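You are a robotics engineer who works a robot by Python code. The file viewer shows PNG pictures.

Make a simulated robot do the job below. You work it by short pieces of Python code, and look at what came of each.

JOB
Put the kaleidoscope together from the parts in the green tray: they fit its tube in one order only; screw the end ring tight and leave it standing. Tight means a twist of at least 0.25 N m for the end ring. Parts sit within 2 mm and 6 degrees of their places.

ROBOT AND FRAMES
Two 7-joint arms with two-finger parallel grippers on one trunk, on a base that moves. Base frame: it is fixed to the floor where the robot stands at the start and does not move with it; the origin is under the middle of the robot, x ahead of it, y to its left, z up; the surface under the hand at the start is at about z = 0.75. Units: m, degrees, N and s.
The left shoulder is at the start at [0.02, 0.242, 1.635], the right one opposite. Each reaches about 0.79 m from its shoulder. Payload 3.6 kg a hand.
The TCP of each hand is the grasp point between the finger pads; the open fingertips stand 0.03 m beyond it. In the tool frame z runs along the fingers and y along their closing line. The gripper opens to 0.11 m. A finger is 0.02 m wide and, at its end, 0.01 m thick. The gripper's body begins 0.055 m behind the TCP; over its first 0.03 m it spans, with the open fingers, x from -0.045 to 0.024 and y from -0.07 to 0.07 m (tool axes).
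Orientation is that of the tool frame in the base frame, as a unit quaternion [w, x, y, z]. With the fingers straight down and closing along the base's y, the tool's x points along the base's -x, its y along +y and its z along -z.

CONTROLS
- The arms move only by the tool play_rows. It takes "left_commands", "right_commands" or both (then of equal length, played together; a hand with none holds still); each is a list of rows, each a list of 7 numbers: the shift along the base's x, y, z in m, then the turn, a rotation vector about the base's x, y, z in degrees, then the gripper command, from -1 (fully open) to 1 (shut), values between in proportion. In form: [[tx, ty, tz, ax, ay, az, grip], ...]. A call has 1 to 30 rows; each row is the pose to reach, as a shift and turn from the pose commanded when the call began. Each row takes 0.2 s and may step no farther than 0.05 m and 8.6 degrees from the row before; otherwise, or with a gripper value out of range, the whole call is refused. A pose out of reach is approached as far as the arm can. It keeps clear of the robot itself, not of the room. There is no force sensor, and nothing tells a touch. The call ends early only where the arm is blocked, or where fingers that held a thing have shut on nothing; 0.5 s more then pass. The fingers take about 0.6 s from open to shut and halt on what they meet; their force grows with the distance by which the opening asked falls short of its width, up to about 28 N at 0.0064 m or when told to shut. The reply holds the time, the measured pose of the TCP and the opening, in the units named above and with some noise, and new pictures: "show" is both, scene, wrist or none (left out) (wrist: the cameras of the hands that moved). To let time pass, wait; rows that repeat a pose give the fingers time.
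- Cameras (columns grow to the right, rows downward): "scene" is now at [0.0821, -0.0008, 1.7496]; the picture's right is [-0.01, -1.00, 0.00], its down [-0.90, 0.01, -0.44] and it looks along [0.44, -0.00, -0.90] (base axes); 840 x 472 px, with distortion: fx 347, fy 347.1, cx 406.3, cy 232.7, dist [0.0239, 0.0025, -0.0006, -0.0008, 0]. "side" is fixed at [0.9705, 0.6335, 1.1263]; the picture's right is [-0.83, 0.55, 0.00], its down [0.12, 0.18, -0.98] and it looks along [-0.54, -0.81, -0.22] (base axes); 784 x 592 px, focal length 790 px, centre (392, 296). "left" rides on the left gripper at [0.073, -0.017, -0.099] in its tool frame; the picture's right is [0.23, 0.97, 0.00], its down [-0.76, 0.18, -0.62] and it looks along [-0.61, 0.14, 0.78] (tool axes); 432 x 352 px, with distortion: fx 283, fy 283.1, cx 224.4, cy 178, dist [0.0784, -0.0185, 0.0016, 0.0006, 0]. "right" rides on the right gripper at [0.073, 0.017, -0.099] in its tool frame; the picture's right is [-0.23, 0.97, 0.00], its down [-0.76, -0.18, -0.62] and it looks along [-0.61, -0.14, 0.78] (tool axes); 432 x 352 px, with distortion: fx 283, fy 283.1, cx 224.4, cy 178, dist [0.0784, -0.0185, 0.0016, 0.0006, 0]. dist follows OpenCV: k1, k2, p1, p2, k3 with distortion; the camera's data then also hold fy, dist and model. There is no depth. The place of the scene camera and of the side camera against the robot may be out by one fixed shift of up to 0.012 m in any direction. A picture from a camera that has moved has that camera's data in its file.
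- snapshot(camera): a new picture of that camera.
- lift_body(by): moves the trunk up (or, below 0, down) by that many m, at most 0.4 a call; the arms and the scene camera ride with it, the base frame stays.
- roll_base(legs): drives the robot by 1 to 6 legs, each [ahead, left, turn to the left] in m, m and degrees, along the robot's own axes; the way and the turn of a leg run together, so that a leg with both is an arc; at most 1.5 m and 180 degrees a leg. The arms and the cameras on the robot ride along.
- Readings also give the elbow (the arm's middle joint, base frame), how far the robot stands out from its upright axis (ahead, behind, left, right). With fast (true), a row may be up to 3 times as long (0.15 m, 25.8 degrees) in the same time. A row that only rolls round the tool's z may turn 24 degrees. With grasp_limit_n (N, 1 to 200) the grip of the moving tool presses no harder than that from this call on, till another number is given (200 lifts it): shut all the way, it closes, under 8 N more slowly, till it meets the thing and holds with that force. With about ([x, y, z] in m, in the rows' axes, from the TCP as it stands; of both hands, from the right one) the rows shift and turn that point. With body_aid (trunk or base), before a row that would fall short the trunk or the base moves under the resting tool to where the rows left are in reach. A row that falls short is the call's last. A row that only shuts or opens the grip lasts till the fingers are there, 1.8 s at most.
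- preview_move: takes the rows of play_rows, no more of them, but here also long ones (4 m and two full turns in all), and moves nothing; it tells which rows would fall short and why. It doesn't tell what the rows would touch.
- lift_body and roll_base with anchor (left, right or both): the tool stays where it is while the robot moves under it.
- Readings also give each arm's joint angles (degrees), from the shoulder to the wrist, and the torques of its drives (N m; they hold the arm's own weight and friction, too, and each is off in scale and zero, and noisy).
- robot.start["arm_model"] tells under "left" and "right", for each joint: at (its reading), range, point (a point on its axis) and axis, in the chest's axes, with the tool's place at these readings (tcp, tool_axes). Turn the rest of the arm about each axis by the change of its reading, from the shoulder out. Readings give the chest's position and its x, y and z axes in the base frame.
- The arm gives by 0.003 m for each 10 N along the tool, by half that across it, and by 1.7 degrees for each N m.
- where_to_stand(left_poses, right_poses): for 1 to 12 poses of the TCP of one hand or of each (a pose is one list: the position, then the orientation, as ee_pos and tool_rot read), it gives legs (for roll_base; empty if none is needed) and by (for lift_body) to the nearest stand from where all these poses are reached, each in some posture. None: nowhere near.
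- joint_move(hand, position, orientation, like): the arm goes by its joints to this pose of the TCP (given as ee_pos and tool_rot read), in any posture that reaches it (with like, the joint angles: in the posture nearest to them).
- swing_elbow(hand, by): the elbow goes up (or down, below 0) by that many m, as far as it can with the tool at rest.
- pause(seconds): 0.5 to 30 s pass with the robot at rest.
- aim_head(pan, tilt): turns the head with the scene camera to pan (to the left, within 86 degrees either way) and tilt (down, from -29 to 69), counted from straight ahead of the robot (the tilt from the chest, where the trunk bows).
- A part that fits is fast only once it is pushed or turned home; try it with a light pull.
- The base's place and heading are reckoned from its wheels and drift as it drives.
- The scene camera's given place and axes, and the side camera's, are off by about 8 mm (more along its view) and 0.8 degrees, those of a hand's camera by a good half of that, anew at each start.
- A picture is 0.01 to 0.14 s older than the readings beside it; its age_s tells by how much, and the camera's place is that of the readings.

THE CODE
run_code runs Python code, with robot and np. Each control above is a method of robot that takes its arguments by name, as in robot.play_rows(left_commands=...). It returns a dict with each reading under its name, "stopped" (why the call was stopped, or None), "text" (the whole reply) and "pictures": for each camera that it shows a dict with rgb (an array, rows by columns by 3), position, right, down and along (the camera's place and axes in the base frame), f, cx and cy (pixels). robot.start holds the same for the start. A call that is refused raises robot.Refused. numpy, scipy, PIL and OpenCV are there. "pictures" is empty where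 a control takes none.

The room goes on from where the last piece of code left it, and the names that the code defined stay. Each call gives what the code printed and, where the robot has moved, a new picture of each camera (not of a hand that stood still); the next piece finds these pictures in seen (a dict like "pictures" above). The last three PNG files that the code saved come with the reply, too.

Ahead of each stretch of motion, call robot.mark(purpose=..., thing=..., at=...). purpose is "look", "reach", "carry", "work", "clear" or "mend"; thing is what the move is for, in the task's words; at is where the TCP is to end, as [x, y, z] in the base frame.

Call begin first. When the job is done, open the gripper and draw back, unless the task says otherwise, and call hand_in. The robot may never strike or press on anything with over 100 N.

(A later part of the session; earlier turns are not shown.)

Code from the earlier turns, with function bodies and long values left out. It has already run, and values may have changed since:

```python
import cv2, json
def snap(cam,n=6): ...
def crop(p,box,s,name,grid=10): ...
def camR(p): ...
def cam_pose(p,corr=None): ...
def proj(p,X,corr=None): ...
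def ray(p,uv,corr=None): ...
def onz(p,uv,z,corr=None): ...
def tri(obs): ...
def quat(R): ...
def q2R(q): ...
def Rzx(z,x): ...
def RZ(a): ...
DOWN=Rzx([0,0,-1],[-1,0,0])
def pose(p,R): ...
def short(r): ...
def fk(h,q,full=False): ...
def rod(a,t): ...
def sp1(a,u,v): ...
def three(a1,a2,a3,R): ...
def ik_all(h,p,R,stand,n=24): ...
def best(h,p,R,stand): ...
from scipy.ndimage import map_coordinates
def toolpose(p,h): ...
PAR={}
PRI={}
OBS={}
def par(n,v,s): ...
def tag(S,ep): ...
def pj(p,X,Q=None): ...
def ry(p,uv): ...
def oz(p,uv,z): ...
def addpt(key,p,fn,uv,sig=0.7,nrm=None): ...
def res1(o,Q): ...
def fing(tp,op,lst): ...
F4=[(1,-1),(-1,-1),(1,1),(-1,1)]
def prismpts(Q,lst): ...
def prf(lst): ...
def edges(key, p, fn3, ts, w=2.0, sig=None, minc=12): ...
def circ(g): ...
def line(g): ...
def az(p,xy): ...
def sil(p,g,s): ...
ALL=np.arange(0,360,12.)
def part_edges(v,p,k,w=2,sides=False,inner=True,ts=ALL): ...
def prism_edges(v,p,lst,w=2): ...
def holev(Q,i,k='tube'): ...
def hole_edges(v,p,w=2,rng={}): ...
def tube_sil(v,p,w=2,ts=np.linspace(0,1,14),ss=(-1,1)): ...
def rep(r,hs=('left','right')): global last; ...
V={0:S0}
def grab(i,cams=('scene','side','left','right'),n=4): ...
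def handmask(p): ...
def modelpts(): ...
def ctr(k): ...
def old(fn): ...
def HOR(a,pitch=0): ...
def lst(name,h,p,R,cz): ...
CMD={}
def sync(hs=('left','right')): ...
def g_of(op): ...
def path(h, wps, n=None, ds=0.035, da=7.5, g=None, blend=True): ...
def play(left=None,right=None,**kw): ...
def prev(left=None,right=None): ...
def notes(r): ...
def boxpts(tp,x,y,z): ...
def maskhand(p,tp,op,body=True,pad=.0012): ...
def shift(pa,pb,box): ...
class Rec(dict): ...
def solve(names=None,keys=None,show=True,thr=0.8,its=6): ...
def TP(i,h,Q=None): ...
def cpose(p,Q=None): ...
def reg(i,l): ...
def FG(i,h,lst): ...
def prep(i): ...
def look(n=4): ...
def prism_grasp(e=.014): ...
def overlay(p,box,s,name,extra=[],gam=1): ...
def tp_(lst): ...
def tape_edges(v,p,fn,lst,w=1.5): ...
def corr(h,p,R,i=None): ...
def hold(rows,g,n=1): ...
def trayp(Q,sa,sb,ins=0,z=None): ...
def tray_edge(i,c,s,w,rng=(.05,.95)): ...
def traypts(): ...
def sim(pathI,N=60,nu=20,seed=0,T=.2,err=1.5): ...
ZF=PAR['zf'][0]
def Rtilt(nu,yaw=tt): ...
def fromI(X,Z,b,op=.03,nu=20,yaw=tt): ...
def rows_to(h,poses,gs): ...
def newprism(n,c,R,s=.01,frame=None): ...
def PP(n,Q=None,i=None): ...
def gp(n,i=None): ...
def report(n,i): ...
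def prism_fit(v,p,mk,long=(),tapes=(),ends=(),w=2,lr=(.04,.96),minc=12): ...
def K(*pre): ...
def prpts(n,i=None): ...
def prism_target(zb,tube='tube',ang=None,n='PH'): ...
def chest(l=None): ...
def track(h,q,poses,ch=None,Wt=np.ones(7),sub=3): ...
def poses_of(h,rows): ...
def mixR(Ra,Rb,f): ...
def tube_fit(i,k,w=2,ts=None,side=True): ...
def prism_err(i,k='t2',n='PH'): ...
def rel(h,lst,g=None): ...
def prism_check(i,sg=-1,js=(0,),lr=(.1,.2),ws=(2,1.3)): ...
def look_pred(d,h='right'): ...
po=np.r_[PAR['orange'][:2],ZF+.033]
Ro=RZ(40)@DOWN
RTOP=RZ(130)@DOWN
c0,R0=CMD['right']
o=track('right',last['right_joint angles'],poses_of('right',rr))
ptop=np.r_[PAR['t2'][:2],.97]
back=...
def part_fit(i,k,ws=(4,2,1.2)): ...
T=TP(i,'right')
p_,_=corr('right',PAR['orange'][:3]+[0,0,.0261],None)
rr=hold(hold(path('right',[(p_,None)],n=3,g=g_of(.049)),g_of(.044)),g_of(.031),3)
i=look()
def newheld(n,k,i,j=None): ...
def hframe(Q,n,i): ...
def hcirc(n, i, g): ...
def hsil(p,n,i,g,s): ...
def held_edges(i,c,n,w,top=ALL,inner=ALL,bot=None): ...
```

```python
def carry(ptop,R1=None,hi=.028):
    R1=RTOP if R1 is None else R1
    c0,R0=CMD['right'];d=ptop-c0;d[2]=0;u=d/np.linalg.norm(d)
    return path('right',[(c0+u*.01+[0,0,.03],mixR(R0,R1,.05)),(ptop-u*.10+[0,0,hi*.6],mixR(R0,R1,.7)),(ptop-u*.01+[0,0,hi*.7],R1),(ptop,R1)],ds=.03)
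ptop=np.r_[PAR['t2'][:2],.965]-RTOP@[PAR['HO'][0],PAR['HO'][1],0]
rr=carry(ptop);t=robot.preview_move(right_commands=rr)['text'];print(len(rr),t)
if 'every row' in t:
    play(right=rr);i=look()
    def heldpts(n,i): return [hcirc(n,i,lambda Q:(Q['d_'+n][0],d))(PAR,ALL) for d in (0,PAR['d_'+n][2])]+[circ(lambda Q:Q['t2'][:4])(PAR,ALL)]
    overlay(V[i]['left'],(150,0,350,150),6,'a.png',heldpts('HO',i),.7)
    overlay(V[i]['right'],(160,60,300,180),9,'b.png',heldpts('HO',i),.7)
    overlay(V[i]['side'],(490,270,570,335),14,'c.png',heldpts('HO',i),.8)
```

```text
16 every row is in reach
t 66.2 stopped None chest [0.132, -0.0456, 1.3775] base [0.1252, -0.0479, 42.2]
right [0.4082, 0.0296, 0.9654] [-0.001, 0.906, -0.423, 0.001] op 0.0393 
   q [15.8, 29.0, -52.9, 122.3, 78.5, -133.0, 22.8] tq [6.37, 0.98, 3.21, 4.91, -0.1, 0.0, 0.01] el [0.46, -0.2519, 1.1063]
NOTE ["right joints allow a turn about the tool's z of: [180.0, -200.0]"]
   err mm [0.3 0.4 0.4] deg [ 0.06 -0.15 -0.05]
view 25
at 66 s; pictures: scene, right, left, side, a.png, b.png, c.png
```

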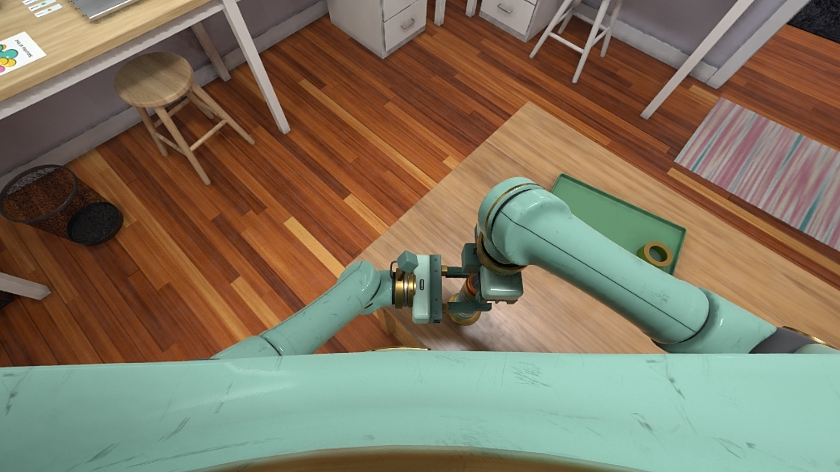

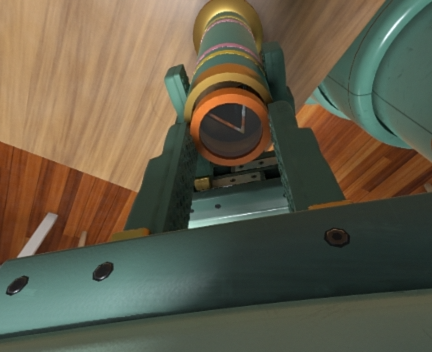

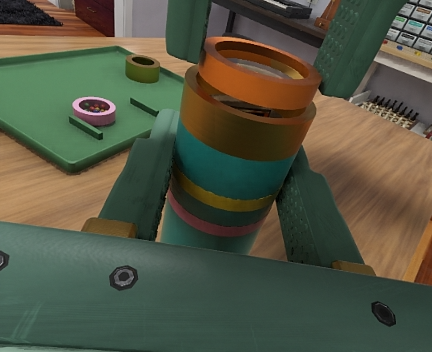

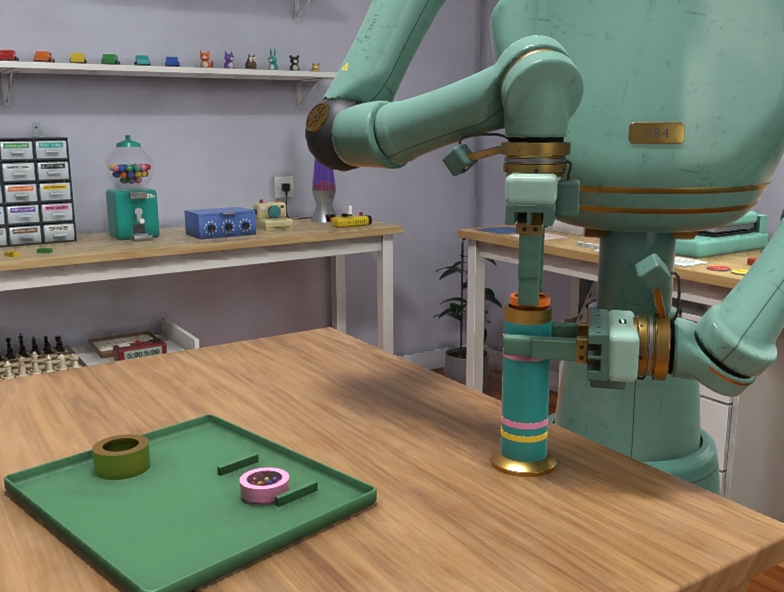

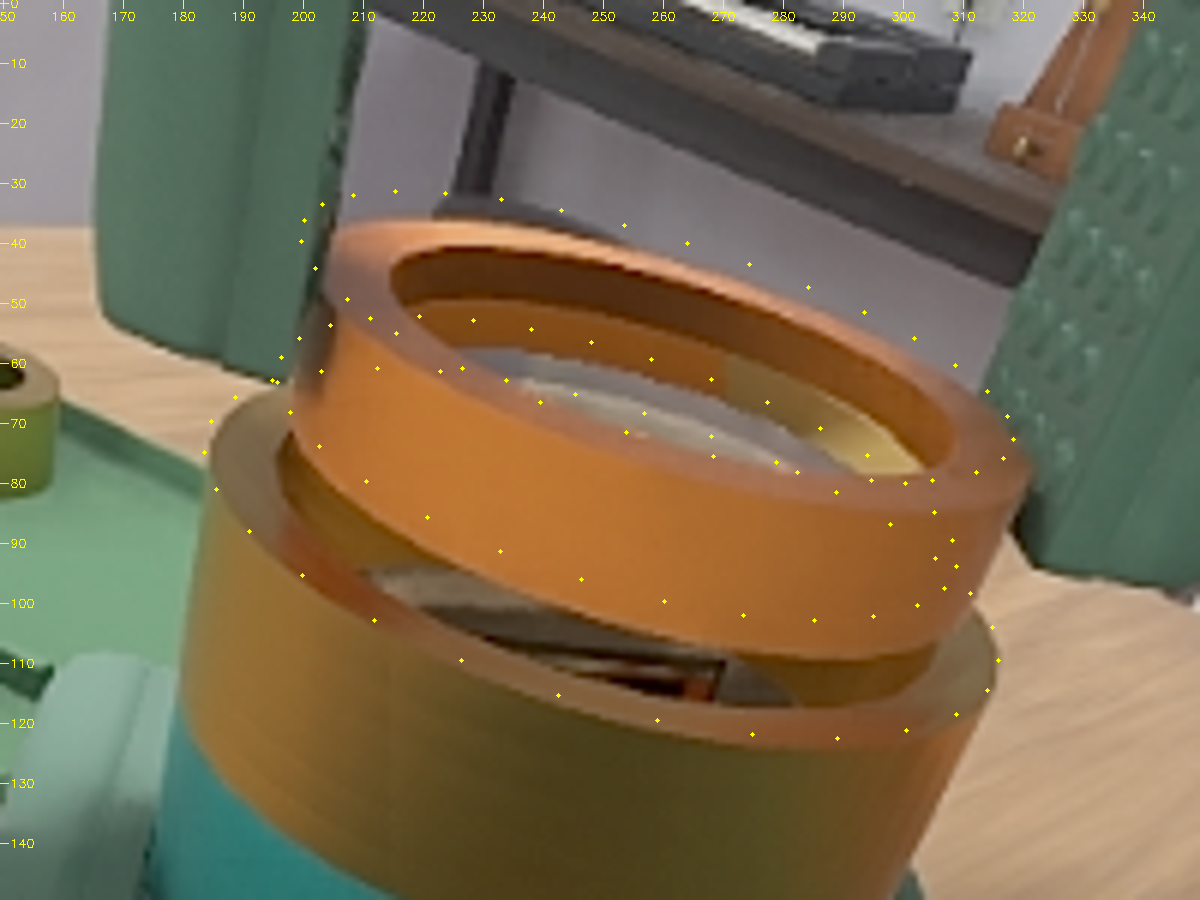

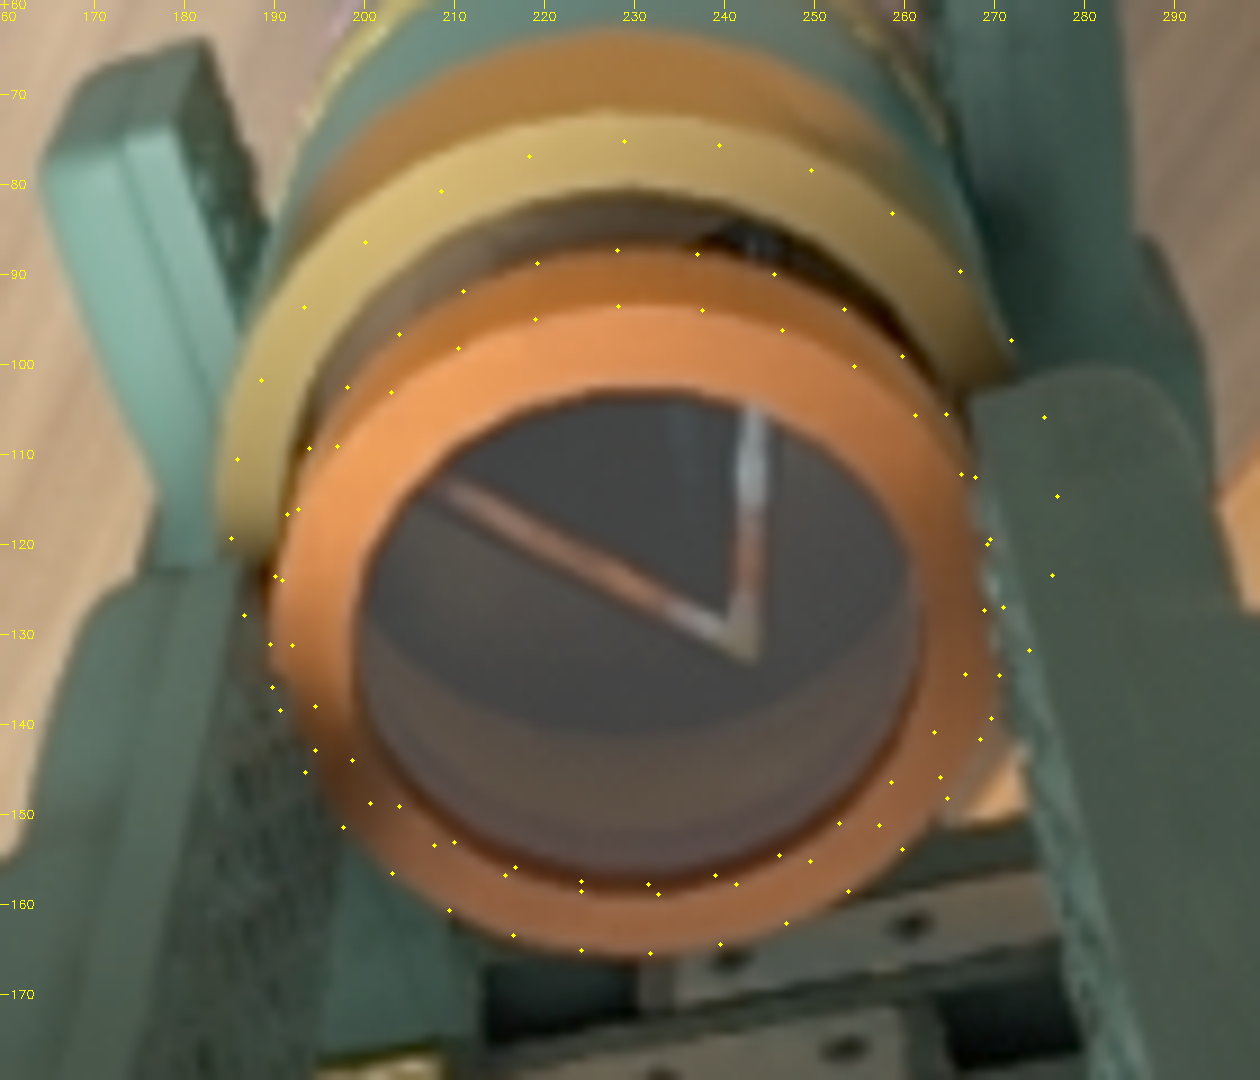

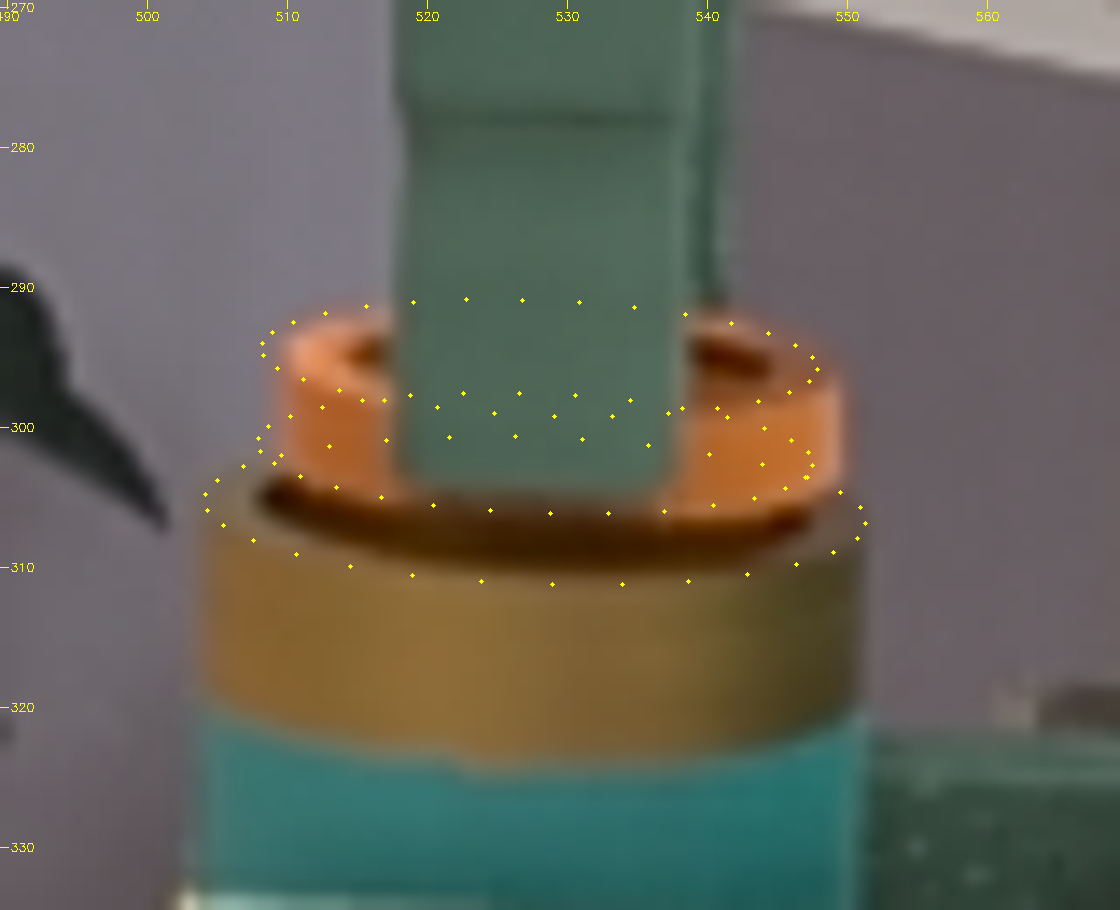

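```python
def held_fit(i,n,ws=(4,3,2,1.2),free=True,rimL=np.arange(60,205,6),ltop=ALL,lbot=np.arange(-60,61,6),rbot=np.arange(-40,41,8),rin=True,rout=True,lin=ALL):
    PRI['s_%d_right'%i][1][:3]=.0015;PRI['s_%d_left'%i][1][:3]=.001;azr=az(V[i]['right'],PAR['t2'])
    names=['s_%d_right'%i,'s_%d_left'%i]
    for j,w in enumerate(ws):
        edges('%dleftrim'%i,V[i]['left'],circ(lambda Q:Q['t2'][:4]),rimL,min(w,2),minc=8)
        edges('%dleftcollar'%i,V[i]['left'],circ(lambda Q:Q['t2'][:4]-[0,0,Q['collar'][0],0]),np.arange(85,195,6),min(w,2.5))
        for s in (-1,1): edges('%dleftsil%d'%(i,s),V[i]['left'],sil(V[i]['left'],lambda Q:(*Q['t2'][:2],Q['t2'][2]-.002,Q['t2'][2]-.02,Q['t2'][3]),s),np.linspace(0,1,9),min(w,2))
        edges('%drightcollar'%i,V[i]['right'],circ(lambda Q:Q['t2'][:4]-[0,0,Q['collar'][0],0]),azr+np.arange(-55,56,5),w)
        if rout: edges('%drightrim'%i,V[i]['right'],circ(lambda Q:Q['t2'][:4]),azr+np.arange(-60,61,5),w)
        if rin: edges('%drightrimi'%i,V[i]['right'],circ(lambda Q:Q['t2'][[0,1,2,4]]),azr+np.arange(-45,46,5),w)
        held_edges(i,'right',n,1.5,bot=rbot)
        if j>0: held_edges(i,'left',n,w,top=ltop if j>1 else None,inner=lin if j>1 else None,bot=lbot)
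        solve(names+([n,'d_'+n] if free and j>1 else []),K('%dleft'%i,'%dright'%i),show=[n,'d_'+n] if j==len(ws)-1 else False,its=4)
    c,R=hframe(PAR,n,i);e=(c+R[:,2]*PAR['d_'+n][2]-PAR['t2'][:3])*1e3;print('bottom centre mm',e.round(2),'tilt deg',np.degrees(R[:2,2]).round(2));return e
par('collar',[.014],.002)
for w in (4,1.5):
    edges('22leftcollar',V[22]['left'],circ(lambda Q:Q['t2'][:4]-[0,0,Q['collar'][0],0]),np.arange(85,195,6),w);solve(['collar'],['22leftcollar'])
e=held_fit(25,'HO')
overlay(V[i]['left'],(150,0,350,170),6,'a.png',[],.7)
overlay(V[i]['right'],(160,55,300,180),9,'b.png',[],.7)
```

```text
collar [0.0143] +- [0.1]
{}
collar [0.0143] +- [0.1]
{}
HO [ 0.0006  0.0002  0.0252 -0.0019 -0.0076] +- [0.3 0.1 0.6 4.4 3.7]
d_HO [0.0204 0.0161 0.0075] +- [0.1 0.1 0.3]
{}
bottom centre mm [-1.27  0.65  5.06] tilt deg [-0.2   0.32]
at 66 s; pictures: a.png, b.png
```

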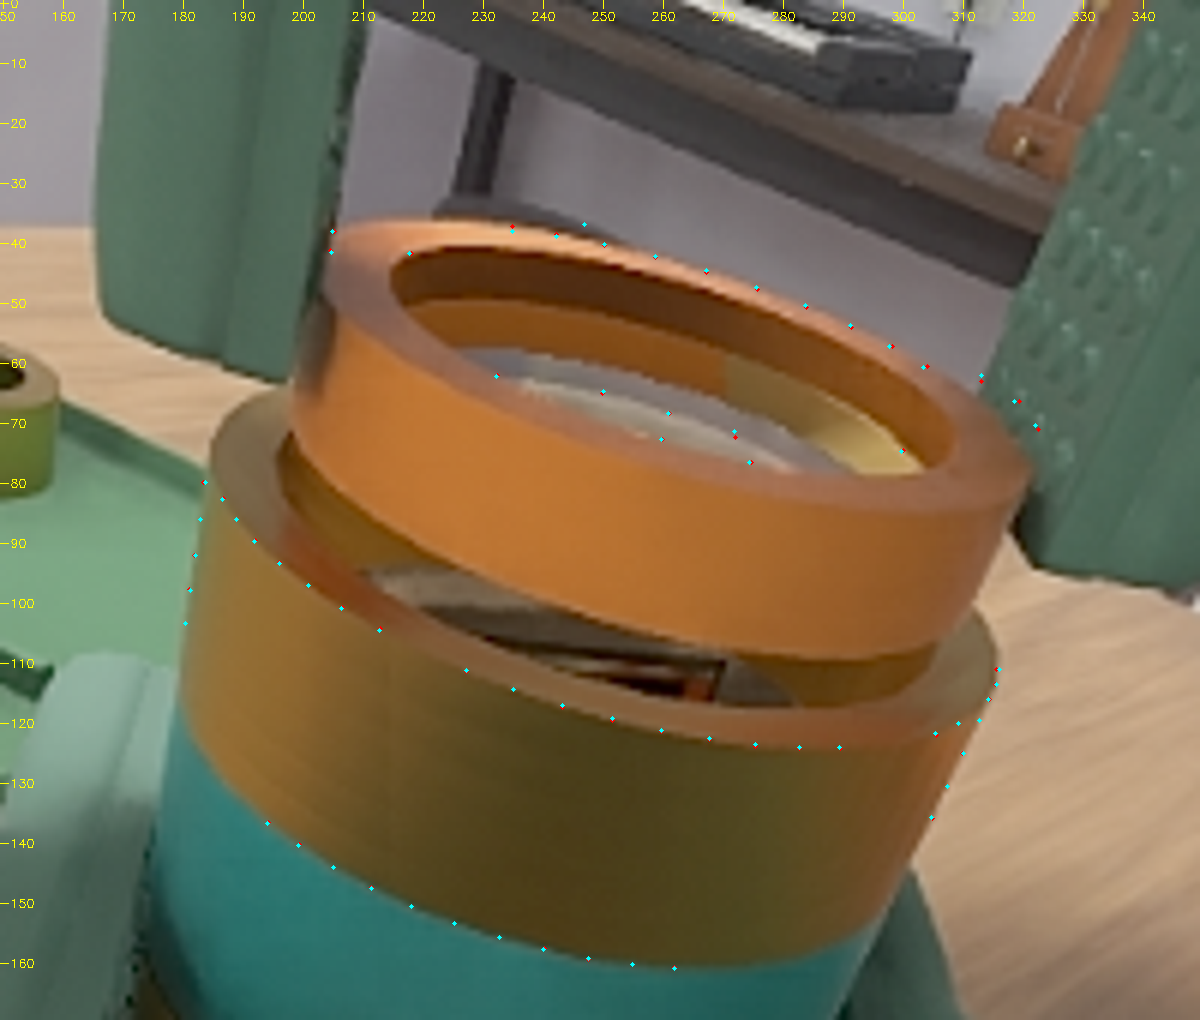

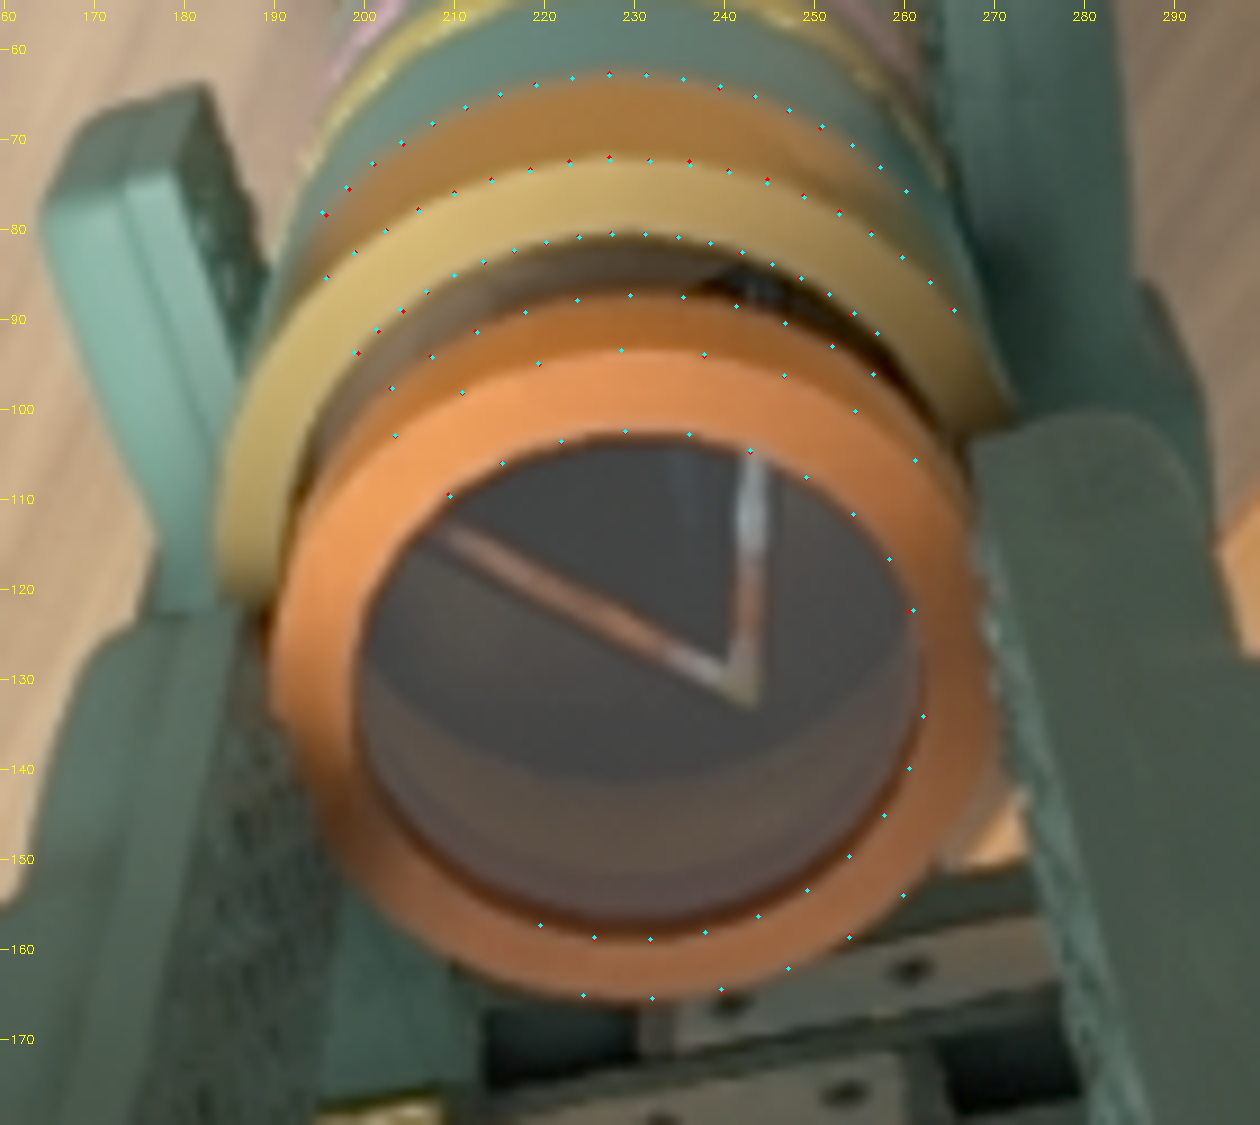

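```python
for k in K('25leftHO'): OBS.pop(k)
PAR['s_25_right'][:3]+=[-.0003,.0004,-.001]
for w in (4,2):
    held_edges(25,'left','HO',w,top=None,inner=None,bot=np.arange(-60,61,6));solve(['s_25_right','s_25_left','HO'],K('25'),show=False)
e=held_fit(25,'HO',ws=(2,2,2,1.5,1.2))
overlay(V[i]['left'],(150,0,350,170),6,'a.png',[],.7)
overlay(V[i]['side'],(490,270,570,335),14,'c.png',heldpts('HO',i),.8)
```

```text
HO [-0.0001 -0.0001  0.0263 -0.     -0.0038] +- [0.3 0.1 0.5 3.6 3.7]
d_HO [0.0207 0.0163 0.0077] +- [0.1 0.1 0.1]
{}
bottom centre mm [-1.25  1.39  3.85] tilt deg [-0.01  0.2 ]
at 66 s; pictures: a.png, c.png
```

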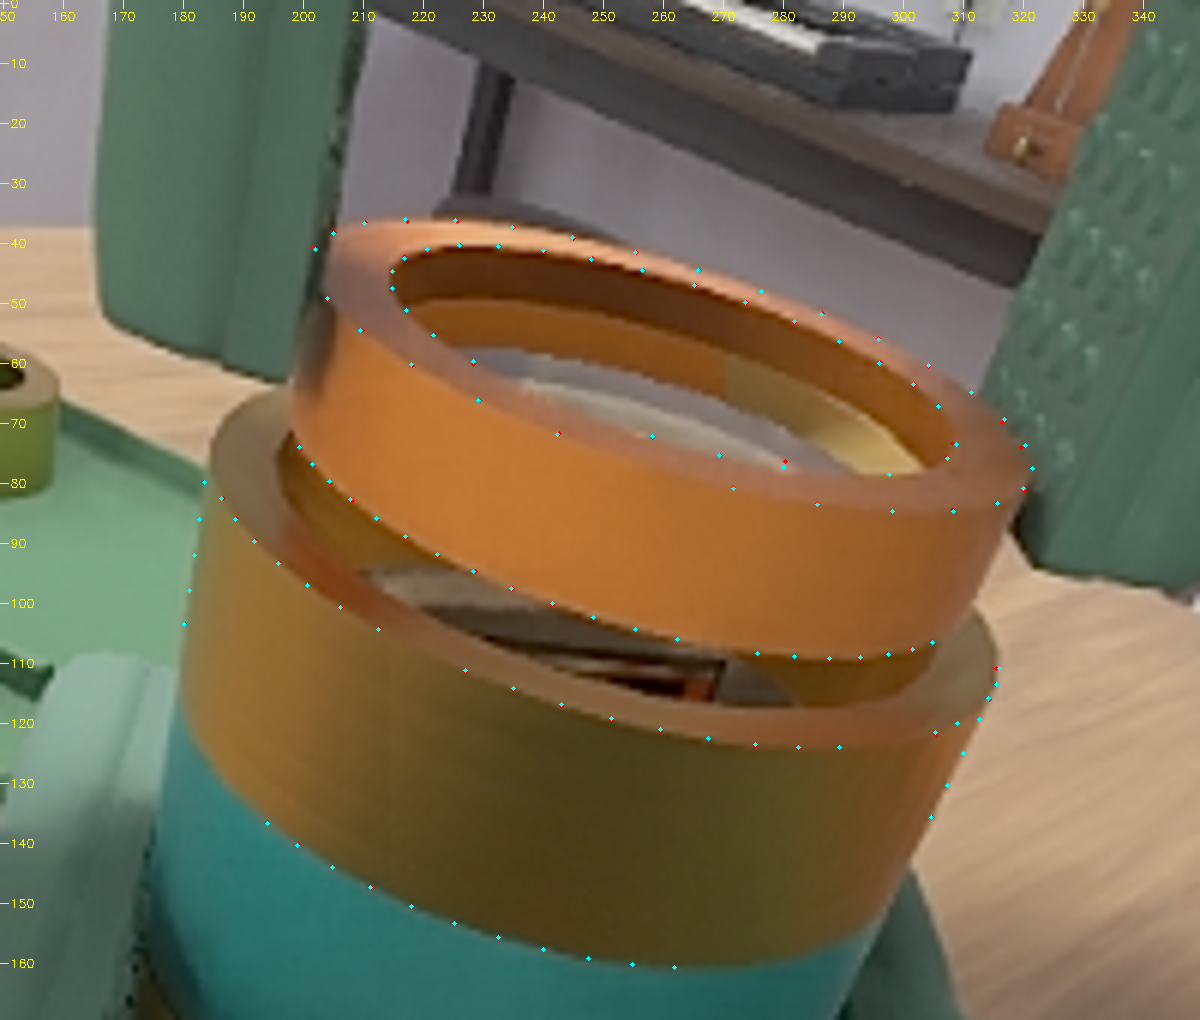

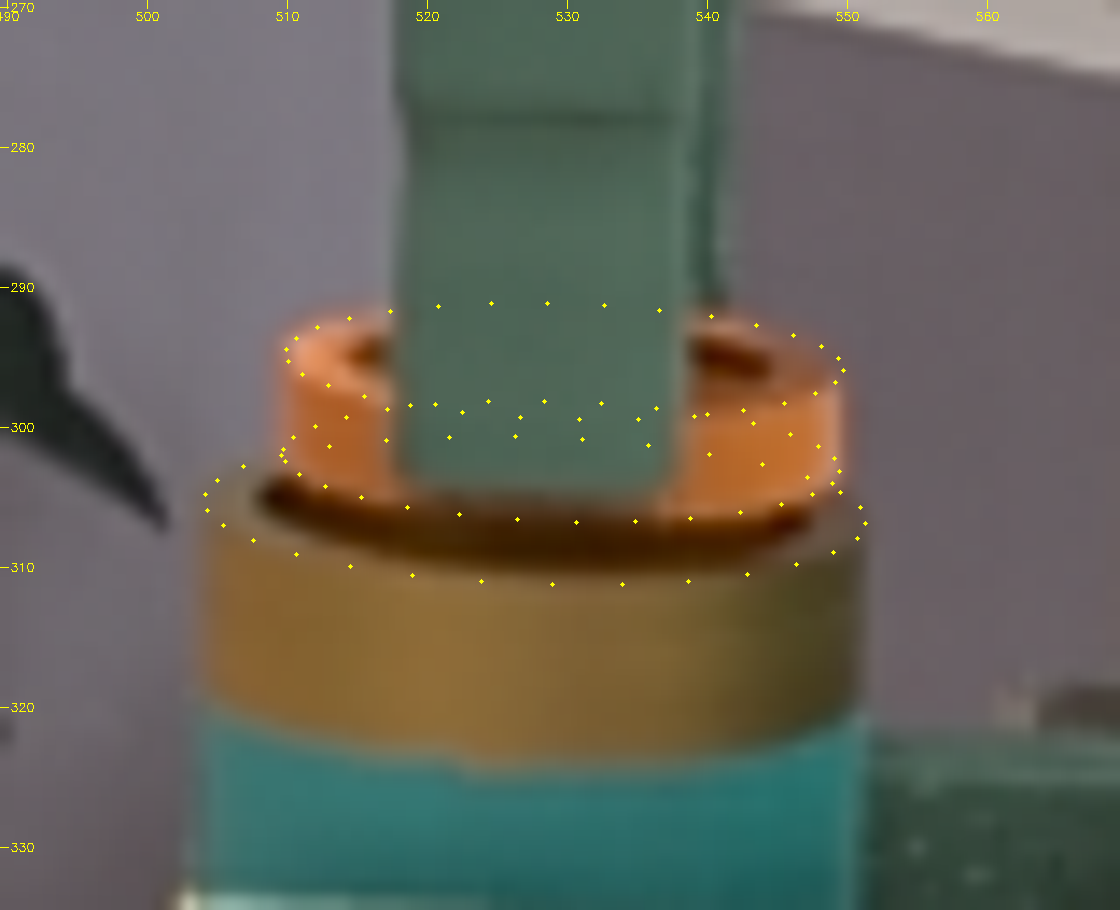

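```python
def step(n,lst,**kw):
    play(right=rel('right',lst));i=look_pred(lst[-1]);e=held_fit(i,n,ws=(3,2.5,2,1.2),**kw)
    overlay(V[i]['left'],(150,0,350,170),6,'a.png',[],.7);return i,e
i,e=step('HO',[(-e[0],-e[1],-1),(-e[0],-e[1],-(e[2]-1.0))])
```

```text
t 66.9 stopped None chest [0.132, -0.0456, 1.3775] base [0.1252, -0.0479, 42.2]
right [0.4101, 0.0292, 0.961] [-0.001, 0.906, -0.424, 0.001] op 0.0393 
   q [15.4, 29.3, -52.7, 122.0, 77.4, -131.8, 21.6] tq [6.33, 1.03, 2.78, 5.36, -0.1, 0.05, 0.0] el [0.4591, -0.2531, 1.1064]
NOTE ["right joints allow a turn about the tool's z of: [180.0, -200.0]"]
   err mm [ 1.   1.3 -1.2] deg [ 0.06 -0.15 -0.16]
view 26
HO [ 0.0002  0.0002  0.0258 -0.0043 -0.0094] +- [0.3 0.1 0.6 4.7 4.6]
d_HO [0.0206 0.0161 0.0073] +- [0.1 0.1 0.3]
{}
bottom centre mm [ 0.71 -1.56  3.58] tilt deg [-0.34  0.28]
at 67 s; pictures: scene, right, left, side, a.png
```

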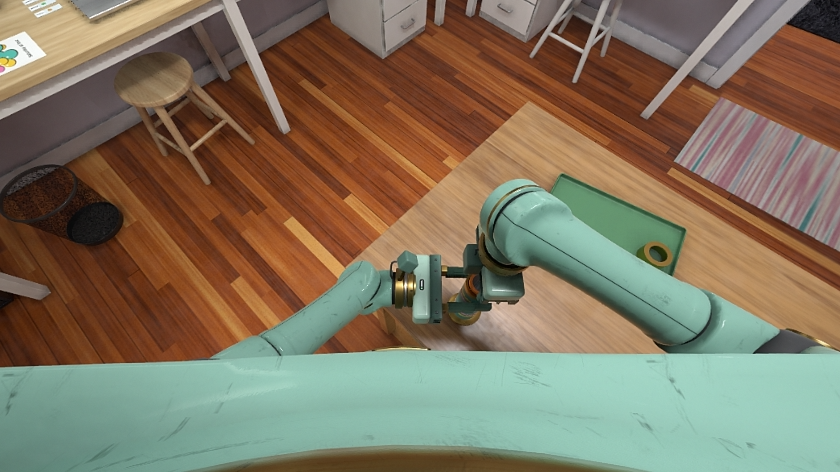

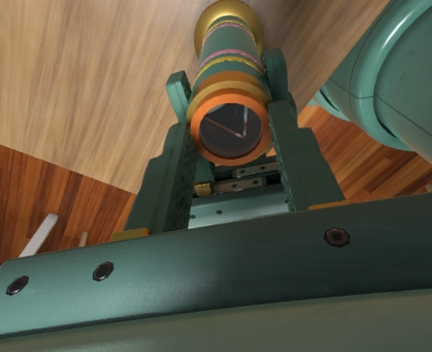

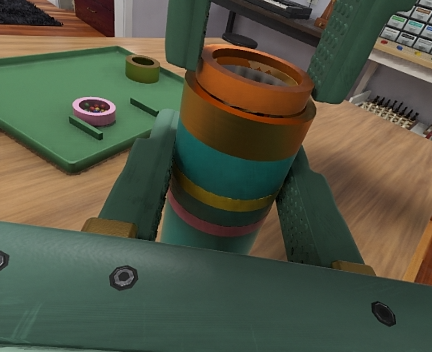

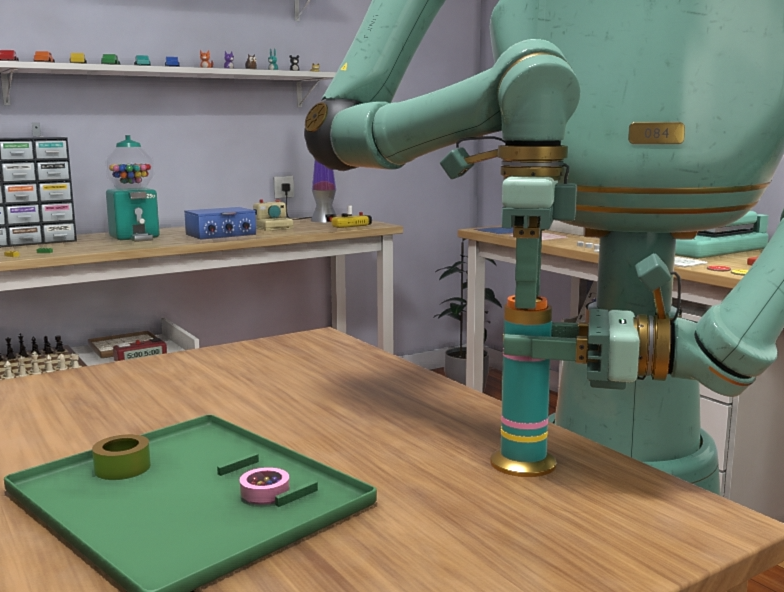

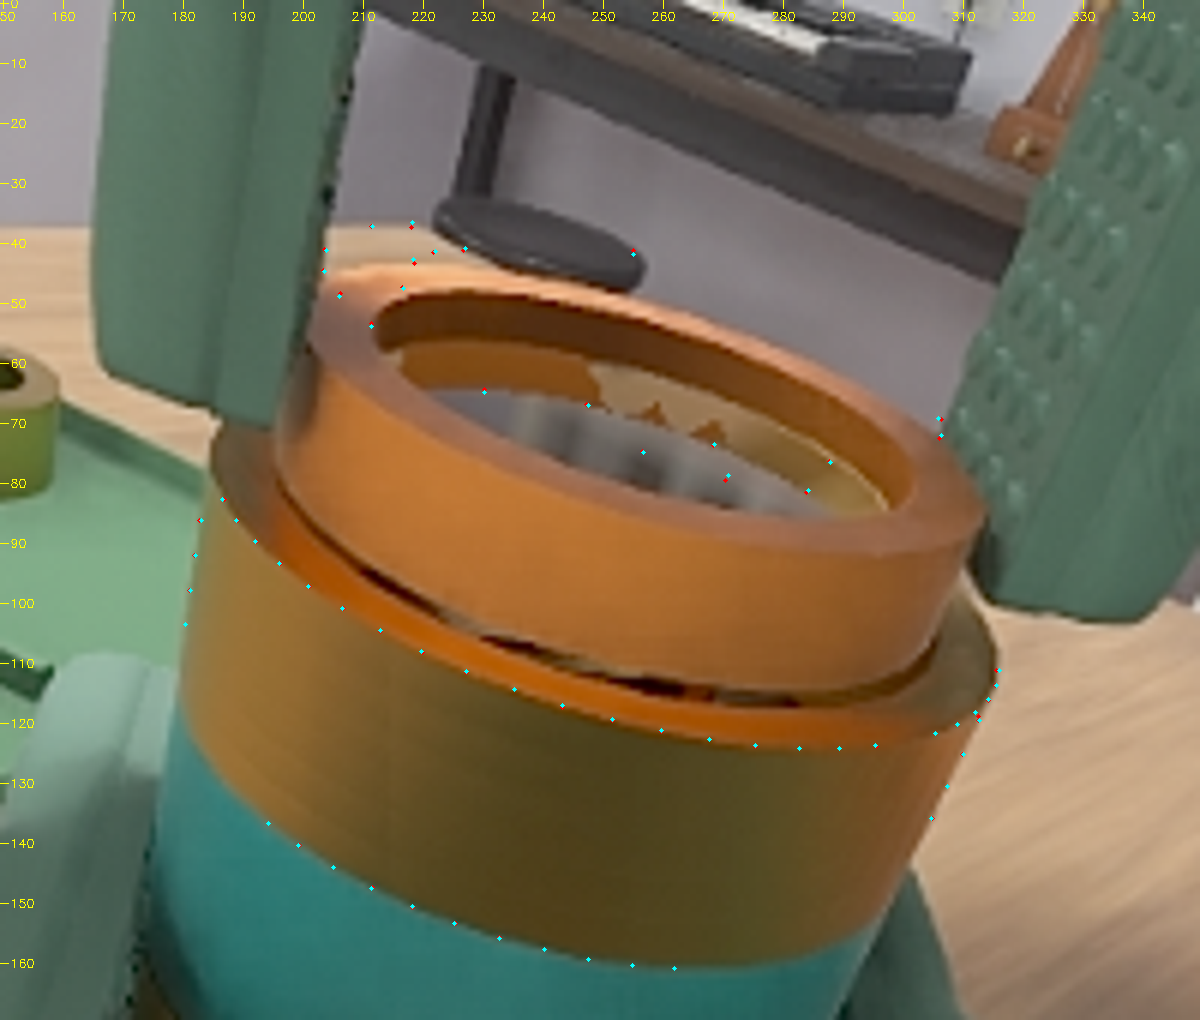

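```python
for k in K('26'): OBS.pop(k)
solve(['HO','d_HO','s_25_right','s_25_left'],K('25'),show=['HO','d_HO'])
def coarse(name,curves,rng=.003,st=.00025):
    g=np.arange(-rng,rng+1e-9,st);D=np.array(np.meshgrid(g,g,g)).reshape(3,-1).T;sc=np.zeros(len(D))
    for p,fn,ts in curves:
        ts=np.array(ts,float);uv=pj(p,fn(PAR,ts));t=pj(p,fn(PAR,ts+1e-3))-uv;t/=np.linalg.norm(t,axis=1)[:,None];n=np.c_[t[:,1],-t[:,0]];J=[]
        for a in range(3):
            PAR[name][a]+=1e-4;J.append(((pj(p,fn(PAR,ts))-uv)*n).sum(1)/1e-4);PAR[name][a]-=1e-4
        off=D@np.array(J);im=cv2.GaussianBlur(p['rgb'].astype(np.float32),(0,0),.6);s=np.arange(-20,20.01,.25);G=uv[:,None]+n[:,None]*s[None,:,None]
        pr=np.stack([map_coordinates(im[...,c],[G[...,1],G[...,0]],order=1,mode='nearest') for c in range(3)],-1);d=np.sqrt(np.linalg.norm(pr[:,4:]-pr[:,:-4],axis=2))
        for j in range(len(ts)): sc+=np.interp(off[:,j],s[2:-2],d[j])
    PAR[name][:3]+=D[sc.argmax()];return D[sc.argmax()]*1e3
COL=circ(lambda Q:Q['t2'][:4]-[0,0,Q['collar'][0],0]);RIM=circ(lambda Q:Q['t2'][:4]);RIMI=circ(lambda Q:Q['t2'][[0,1,2,4]])
def left_tube(i,rim=True,col=True,z=(.002,.02)):
    p=V[i]['left'];PRI['s_%d_left'%i][1][:3]=.001
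    for w in (3,1.3):
        if rim: edges('%dleftrim'%i,p,RIM,np.arange(60,205,6),w,minc=8)
        if col: edges('%dleftcollar'%i,p,COL,np.arange(85,195,6),w)
        for s in (-1,1): edges('%dleftsil%d'%(i,s),p,sil(p,lambda Q:(*Q['t2'][:2],Q['t2'][2]-z[0],Q['t2'][2]-z[1],Q['t2'][3]),s),np.linspace(0,1,9),w)
        solve(['s_%d_left'%i],K('%dleft'%i),show=False,its=3)
def held_fit(i,n,free=(),rout=True,rim=True,bot=True,rng=.003):
    left_tube(i,rim);PRI['s_%d_right'%i][1][:3]=.002;d='d_'+n;L,R_=V[i]['left'],V[i]['right'];azr=az(R_,PAR['t2']);azl=az(L,PAR['t2'])
    cv={'lo':(L,hcirc(n,i,lambda Q:(Q[d][0],0)),ALL),'li':(L,hcirc(n,i,lambda Q:(Q[d][1],0)),ALL),'rc':(R_,COL,azr+np.arange(-55,56,5))}
    if bot: cv['lb']=(L,hcirc(n,i,lambda Q:(Q[d][0],Q[d][2])),azl+np.arange(-60,61,6))
    if rout: cv['ro']=(R_,RIM,azr+np.arange(-60,61,5))
    print('coarse',coarse('s_%d_right'%i,cv.values(),rng))
    for w in (1.8,1.2):
        for k,(p,fn,ts) in cv.items(): edges('%dh%s'%(i,k),p,fn,ts,w)
        held_edges(i,'right',n,1.5)
        solve(['s_%d_right'%i,'s_%d_left'%i]+list(free),K('%dleft'%i,'%dright'%i,'%dh'%i),show=list(free) or False if w<1.5 else False,its=4)
    c,R=hframe(PAR,n,i);e=(c+R[:,2]*PAR[d][2]-PAR['t2'][:3])*1e3
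    print('bottom centre mm',e.round(2),'tilt deg',np.degrees(R[:2,2]).round(2),'rms',{k:float(np.sqrt((res1(OBS[k],PAR)**2).mean()).round(2)) for k in K('%dright'%i,'%dh'%i)});return e
PAR['s_26_right'][:]=0
e=held_fit(26,'HO');overlay(V[26]['left'],(150,0,350,170),6,'a.png',[],.7)
def step(n,lst,**kw):
    play(right=rel('right',lst));i=look_pred(lst[-1]);e=held_fit(i,n,**kw)
    overlay(V[i]['left'],(150,0,350,170),6,'a.png',[],.7);return i,e
```

```text
HO [-0.0001 -0.0001  0.0263 -0.     -0.0038] +- [0.3 0.1 0.5 3.6 3.7]
d_HO [0.0207 0.0163 0.0077] +- [0.1 0.1 0.1]
{}
coarse [ 0.75 -0.5  -0.5 ]
bottom centre mm [ 0.83 -0.47  0.51] tilt deg [0.04 0.2 ] rms {'26hlo': 0.33, '26hli': 0.17, '26hrc': 0.23, '26hlb': 0.23, '26hro': 0.21, '26rightHOo': 0.4, '26rightHOi': 0.27}
at 67 s; pictures: a.png
```

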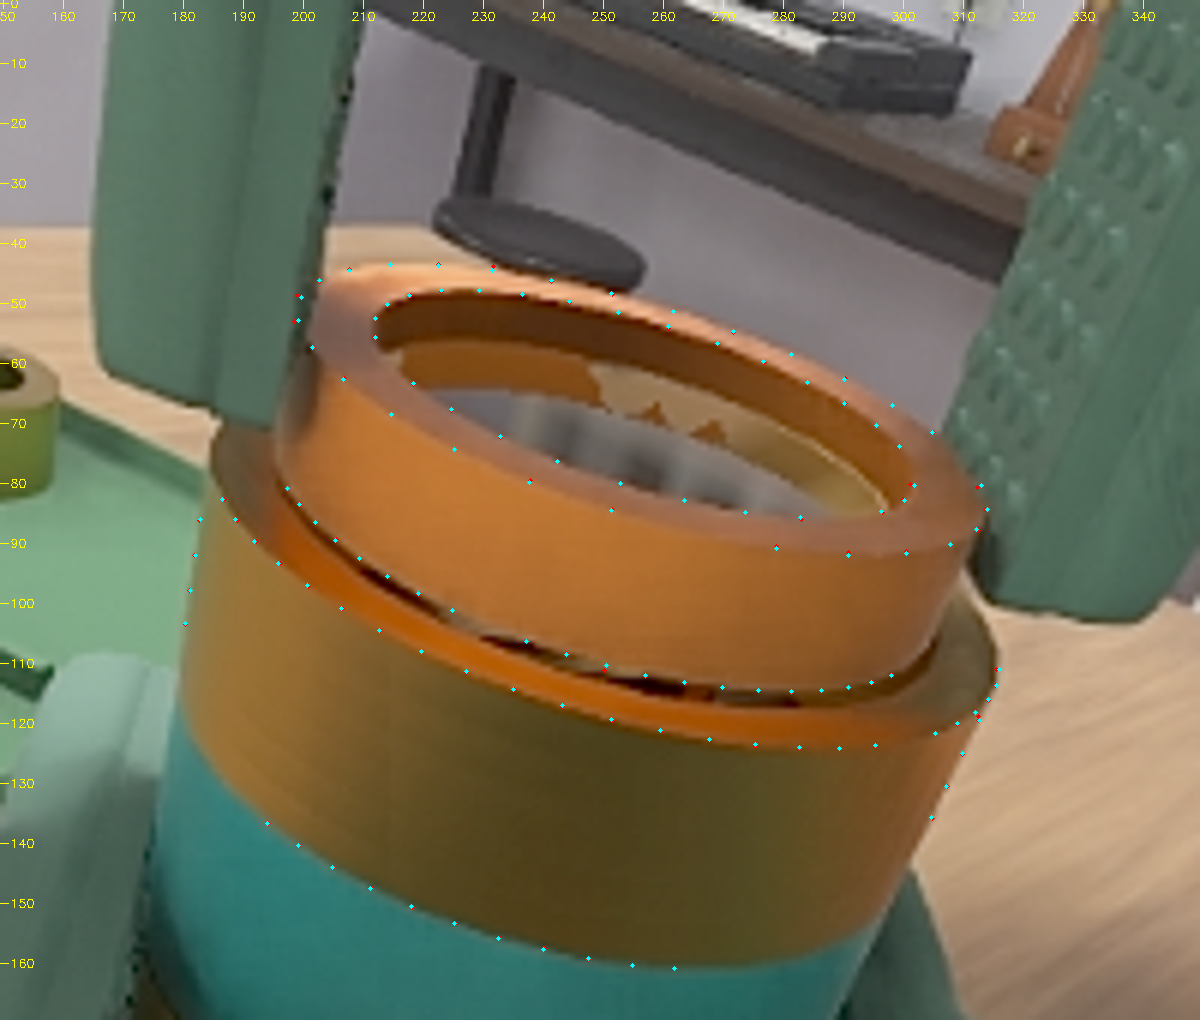

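```python
i,e=step('HO',[(-.4,.22,0)])
```

```text
t 67.2 stopped None chest [0.132, -0.0455, 1.3775] base [0.1252, -0.0479, 42.2]
right [0.41, 0.0292, 0.961] [-0.001, 0.906, -0.424, 0.001] op 0.0393 
   q [15.4, 29.4, -52.7, 122.0, 77.4, -131.8, 21.6] tq [6.72, 1.14, 2.92, 5.39, 0.01, -0.02, 0.04] el [0.4591, -0.2531, 1.1064]
NOTE ["right joints allow a turn about the tool's z of: [180.0, -200.0]"]
   err mm [ 1.3  1.1 -1.2] deg [ 0.06 -0.15 -0.16]
view 27
coarse [ 0.25 -0.25  0.  ]
bottom centre mm [ 0.6  -0.44  0.51] tilt deg [0.04 0.2 ] rms {'27hlo': 0.32, '27hli': 0.28, '27hrc': 0.26, '27hlb': 0.28, '27hro': 0.2, '27rightHOo': 0.32, '27rightHOi': 0.17}
at 67 s; pictures: scene, left, side, a.png
```

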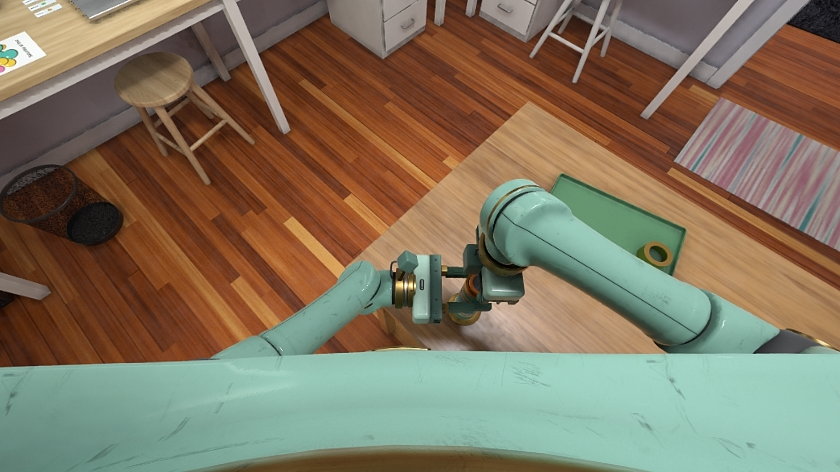

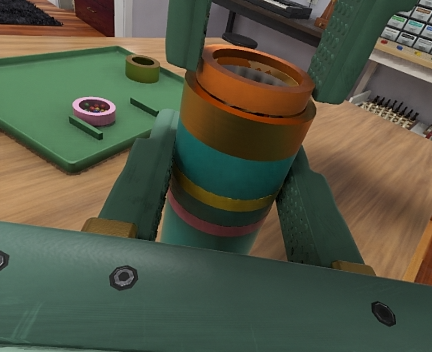

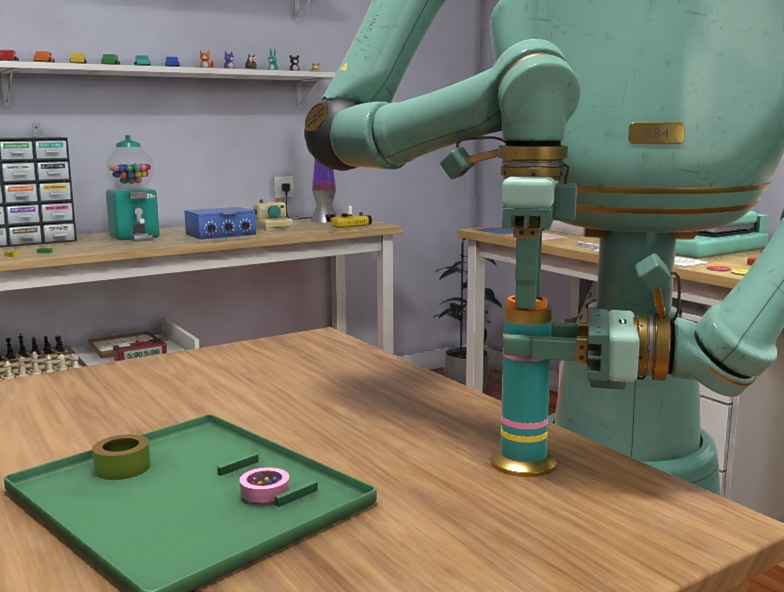

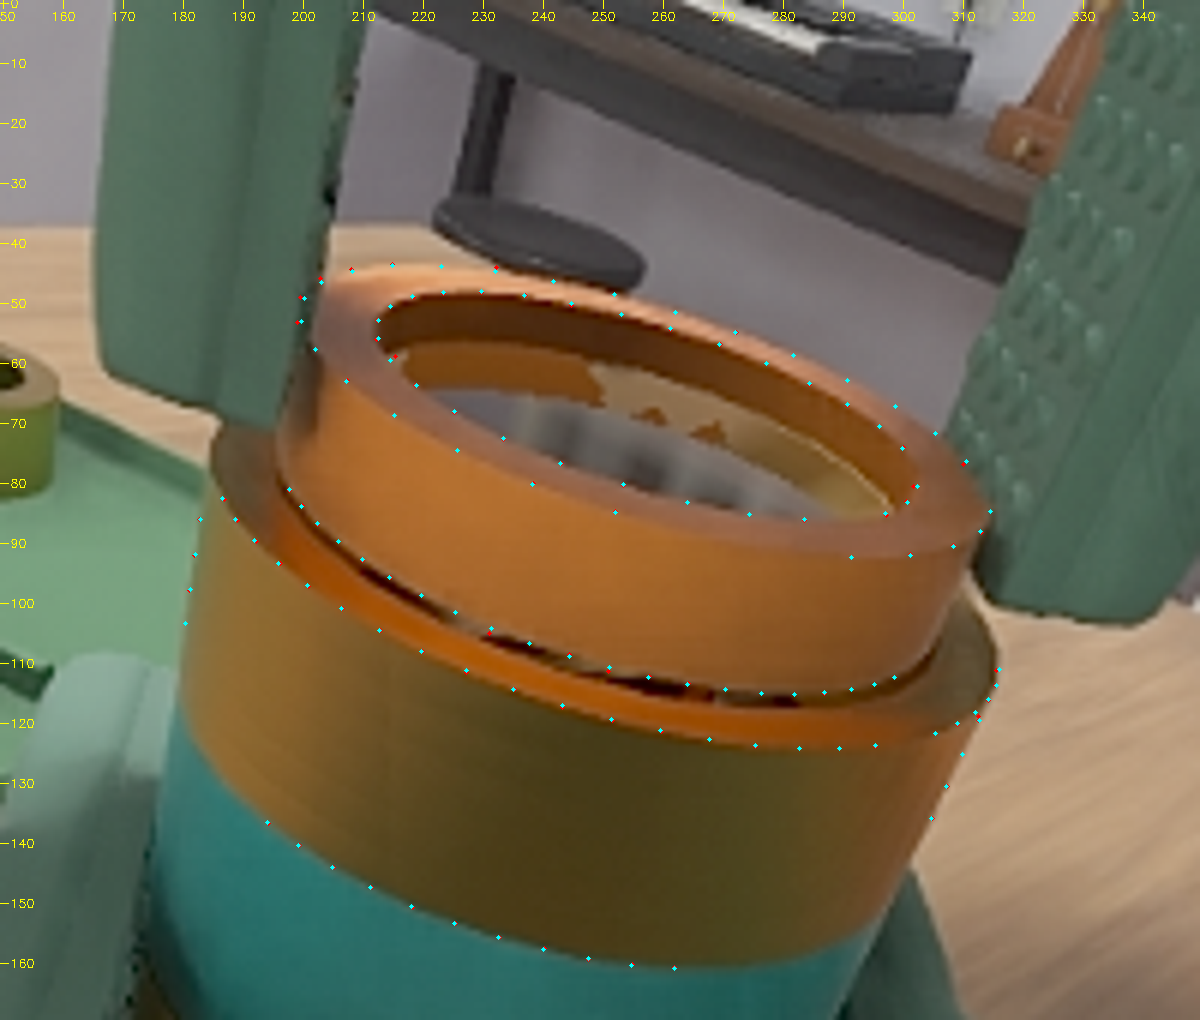

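```python
i,e=step('HO',[(-.3,.2,0),(-.3,.2,-.8),(-.3,.2,-2.2)],bot=False,free=['HO'])
```

```text
t 68.4 stopped None chest [0.132, -0.0455, 1.3775] base [0.1252, -0.0479, 42.2]
right [0.4081, 0.029, 0.9602] [0.0, 0.906, -0.424, 0.001] op 0.0393 
   q [15.3, 29.2, -52.8, 121.7, 77.0, -131.3, 21.2] tq [7.13, 1.4, 3.04, 5.15, 0.02, -0.03, 0.0] el [0.461, -0.2559, 1.1044]
NOTE ["right joints allow a turn about the tool's z of: [180.0, -200.0]"]
   err mm [-0.3  0.7  0.2] deg [-0.05 -0.1  -0.16]
view 28
coarse [0.   0.25 0.5 ]
HO [-0.     -0.      0.0261  0.0012 -0.006 ] +- [0.2 0.1 0.5 4.  4. ]
{}
bottom centre mm [ 0.21 -0.04 -1.23] tilt deg [-0.05  0.23] rms {'28hlo': 0.25, '28hli': 0.21, '28hrc': 0.2, '28hro': 0.18, '28rightHOo': 0.37, '28rightHOi': 0.2}
at 68 s; pictures: scene, side, a.png
```

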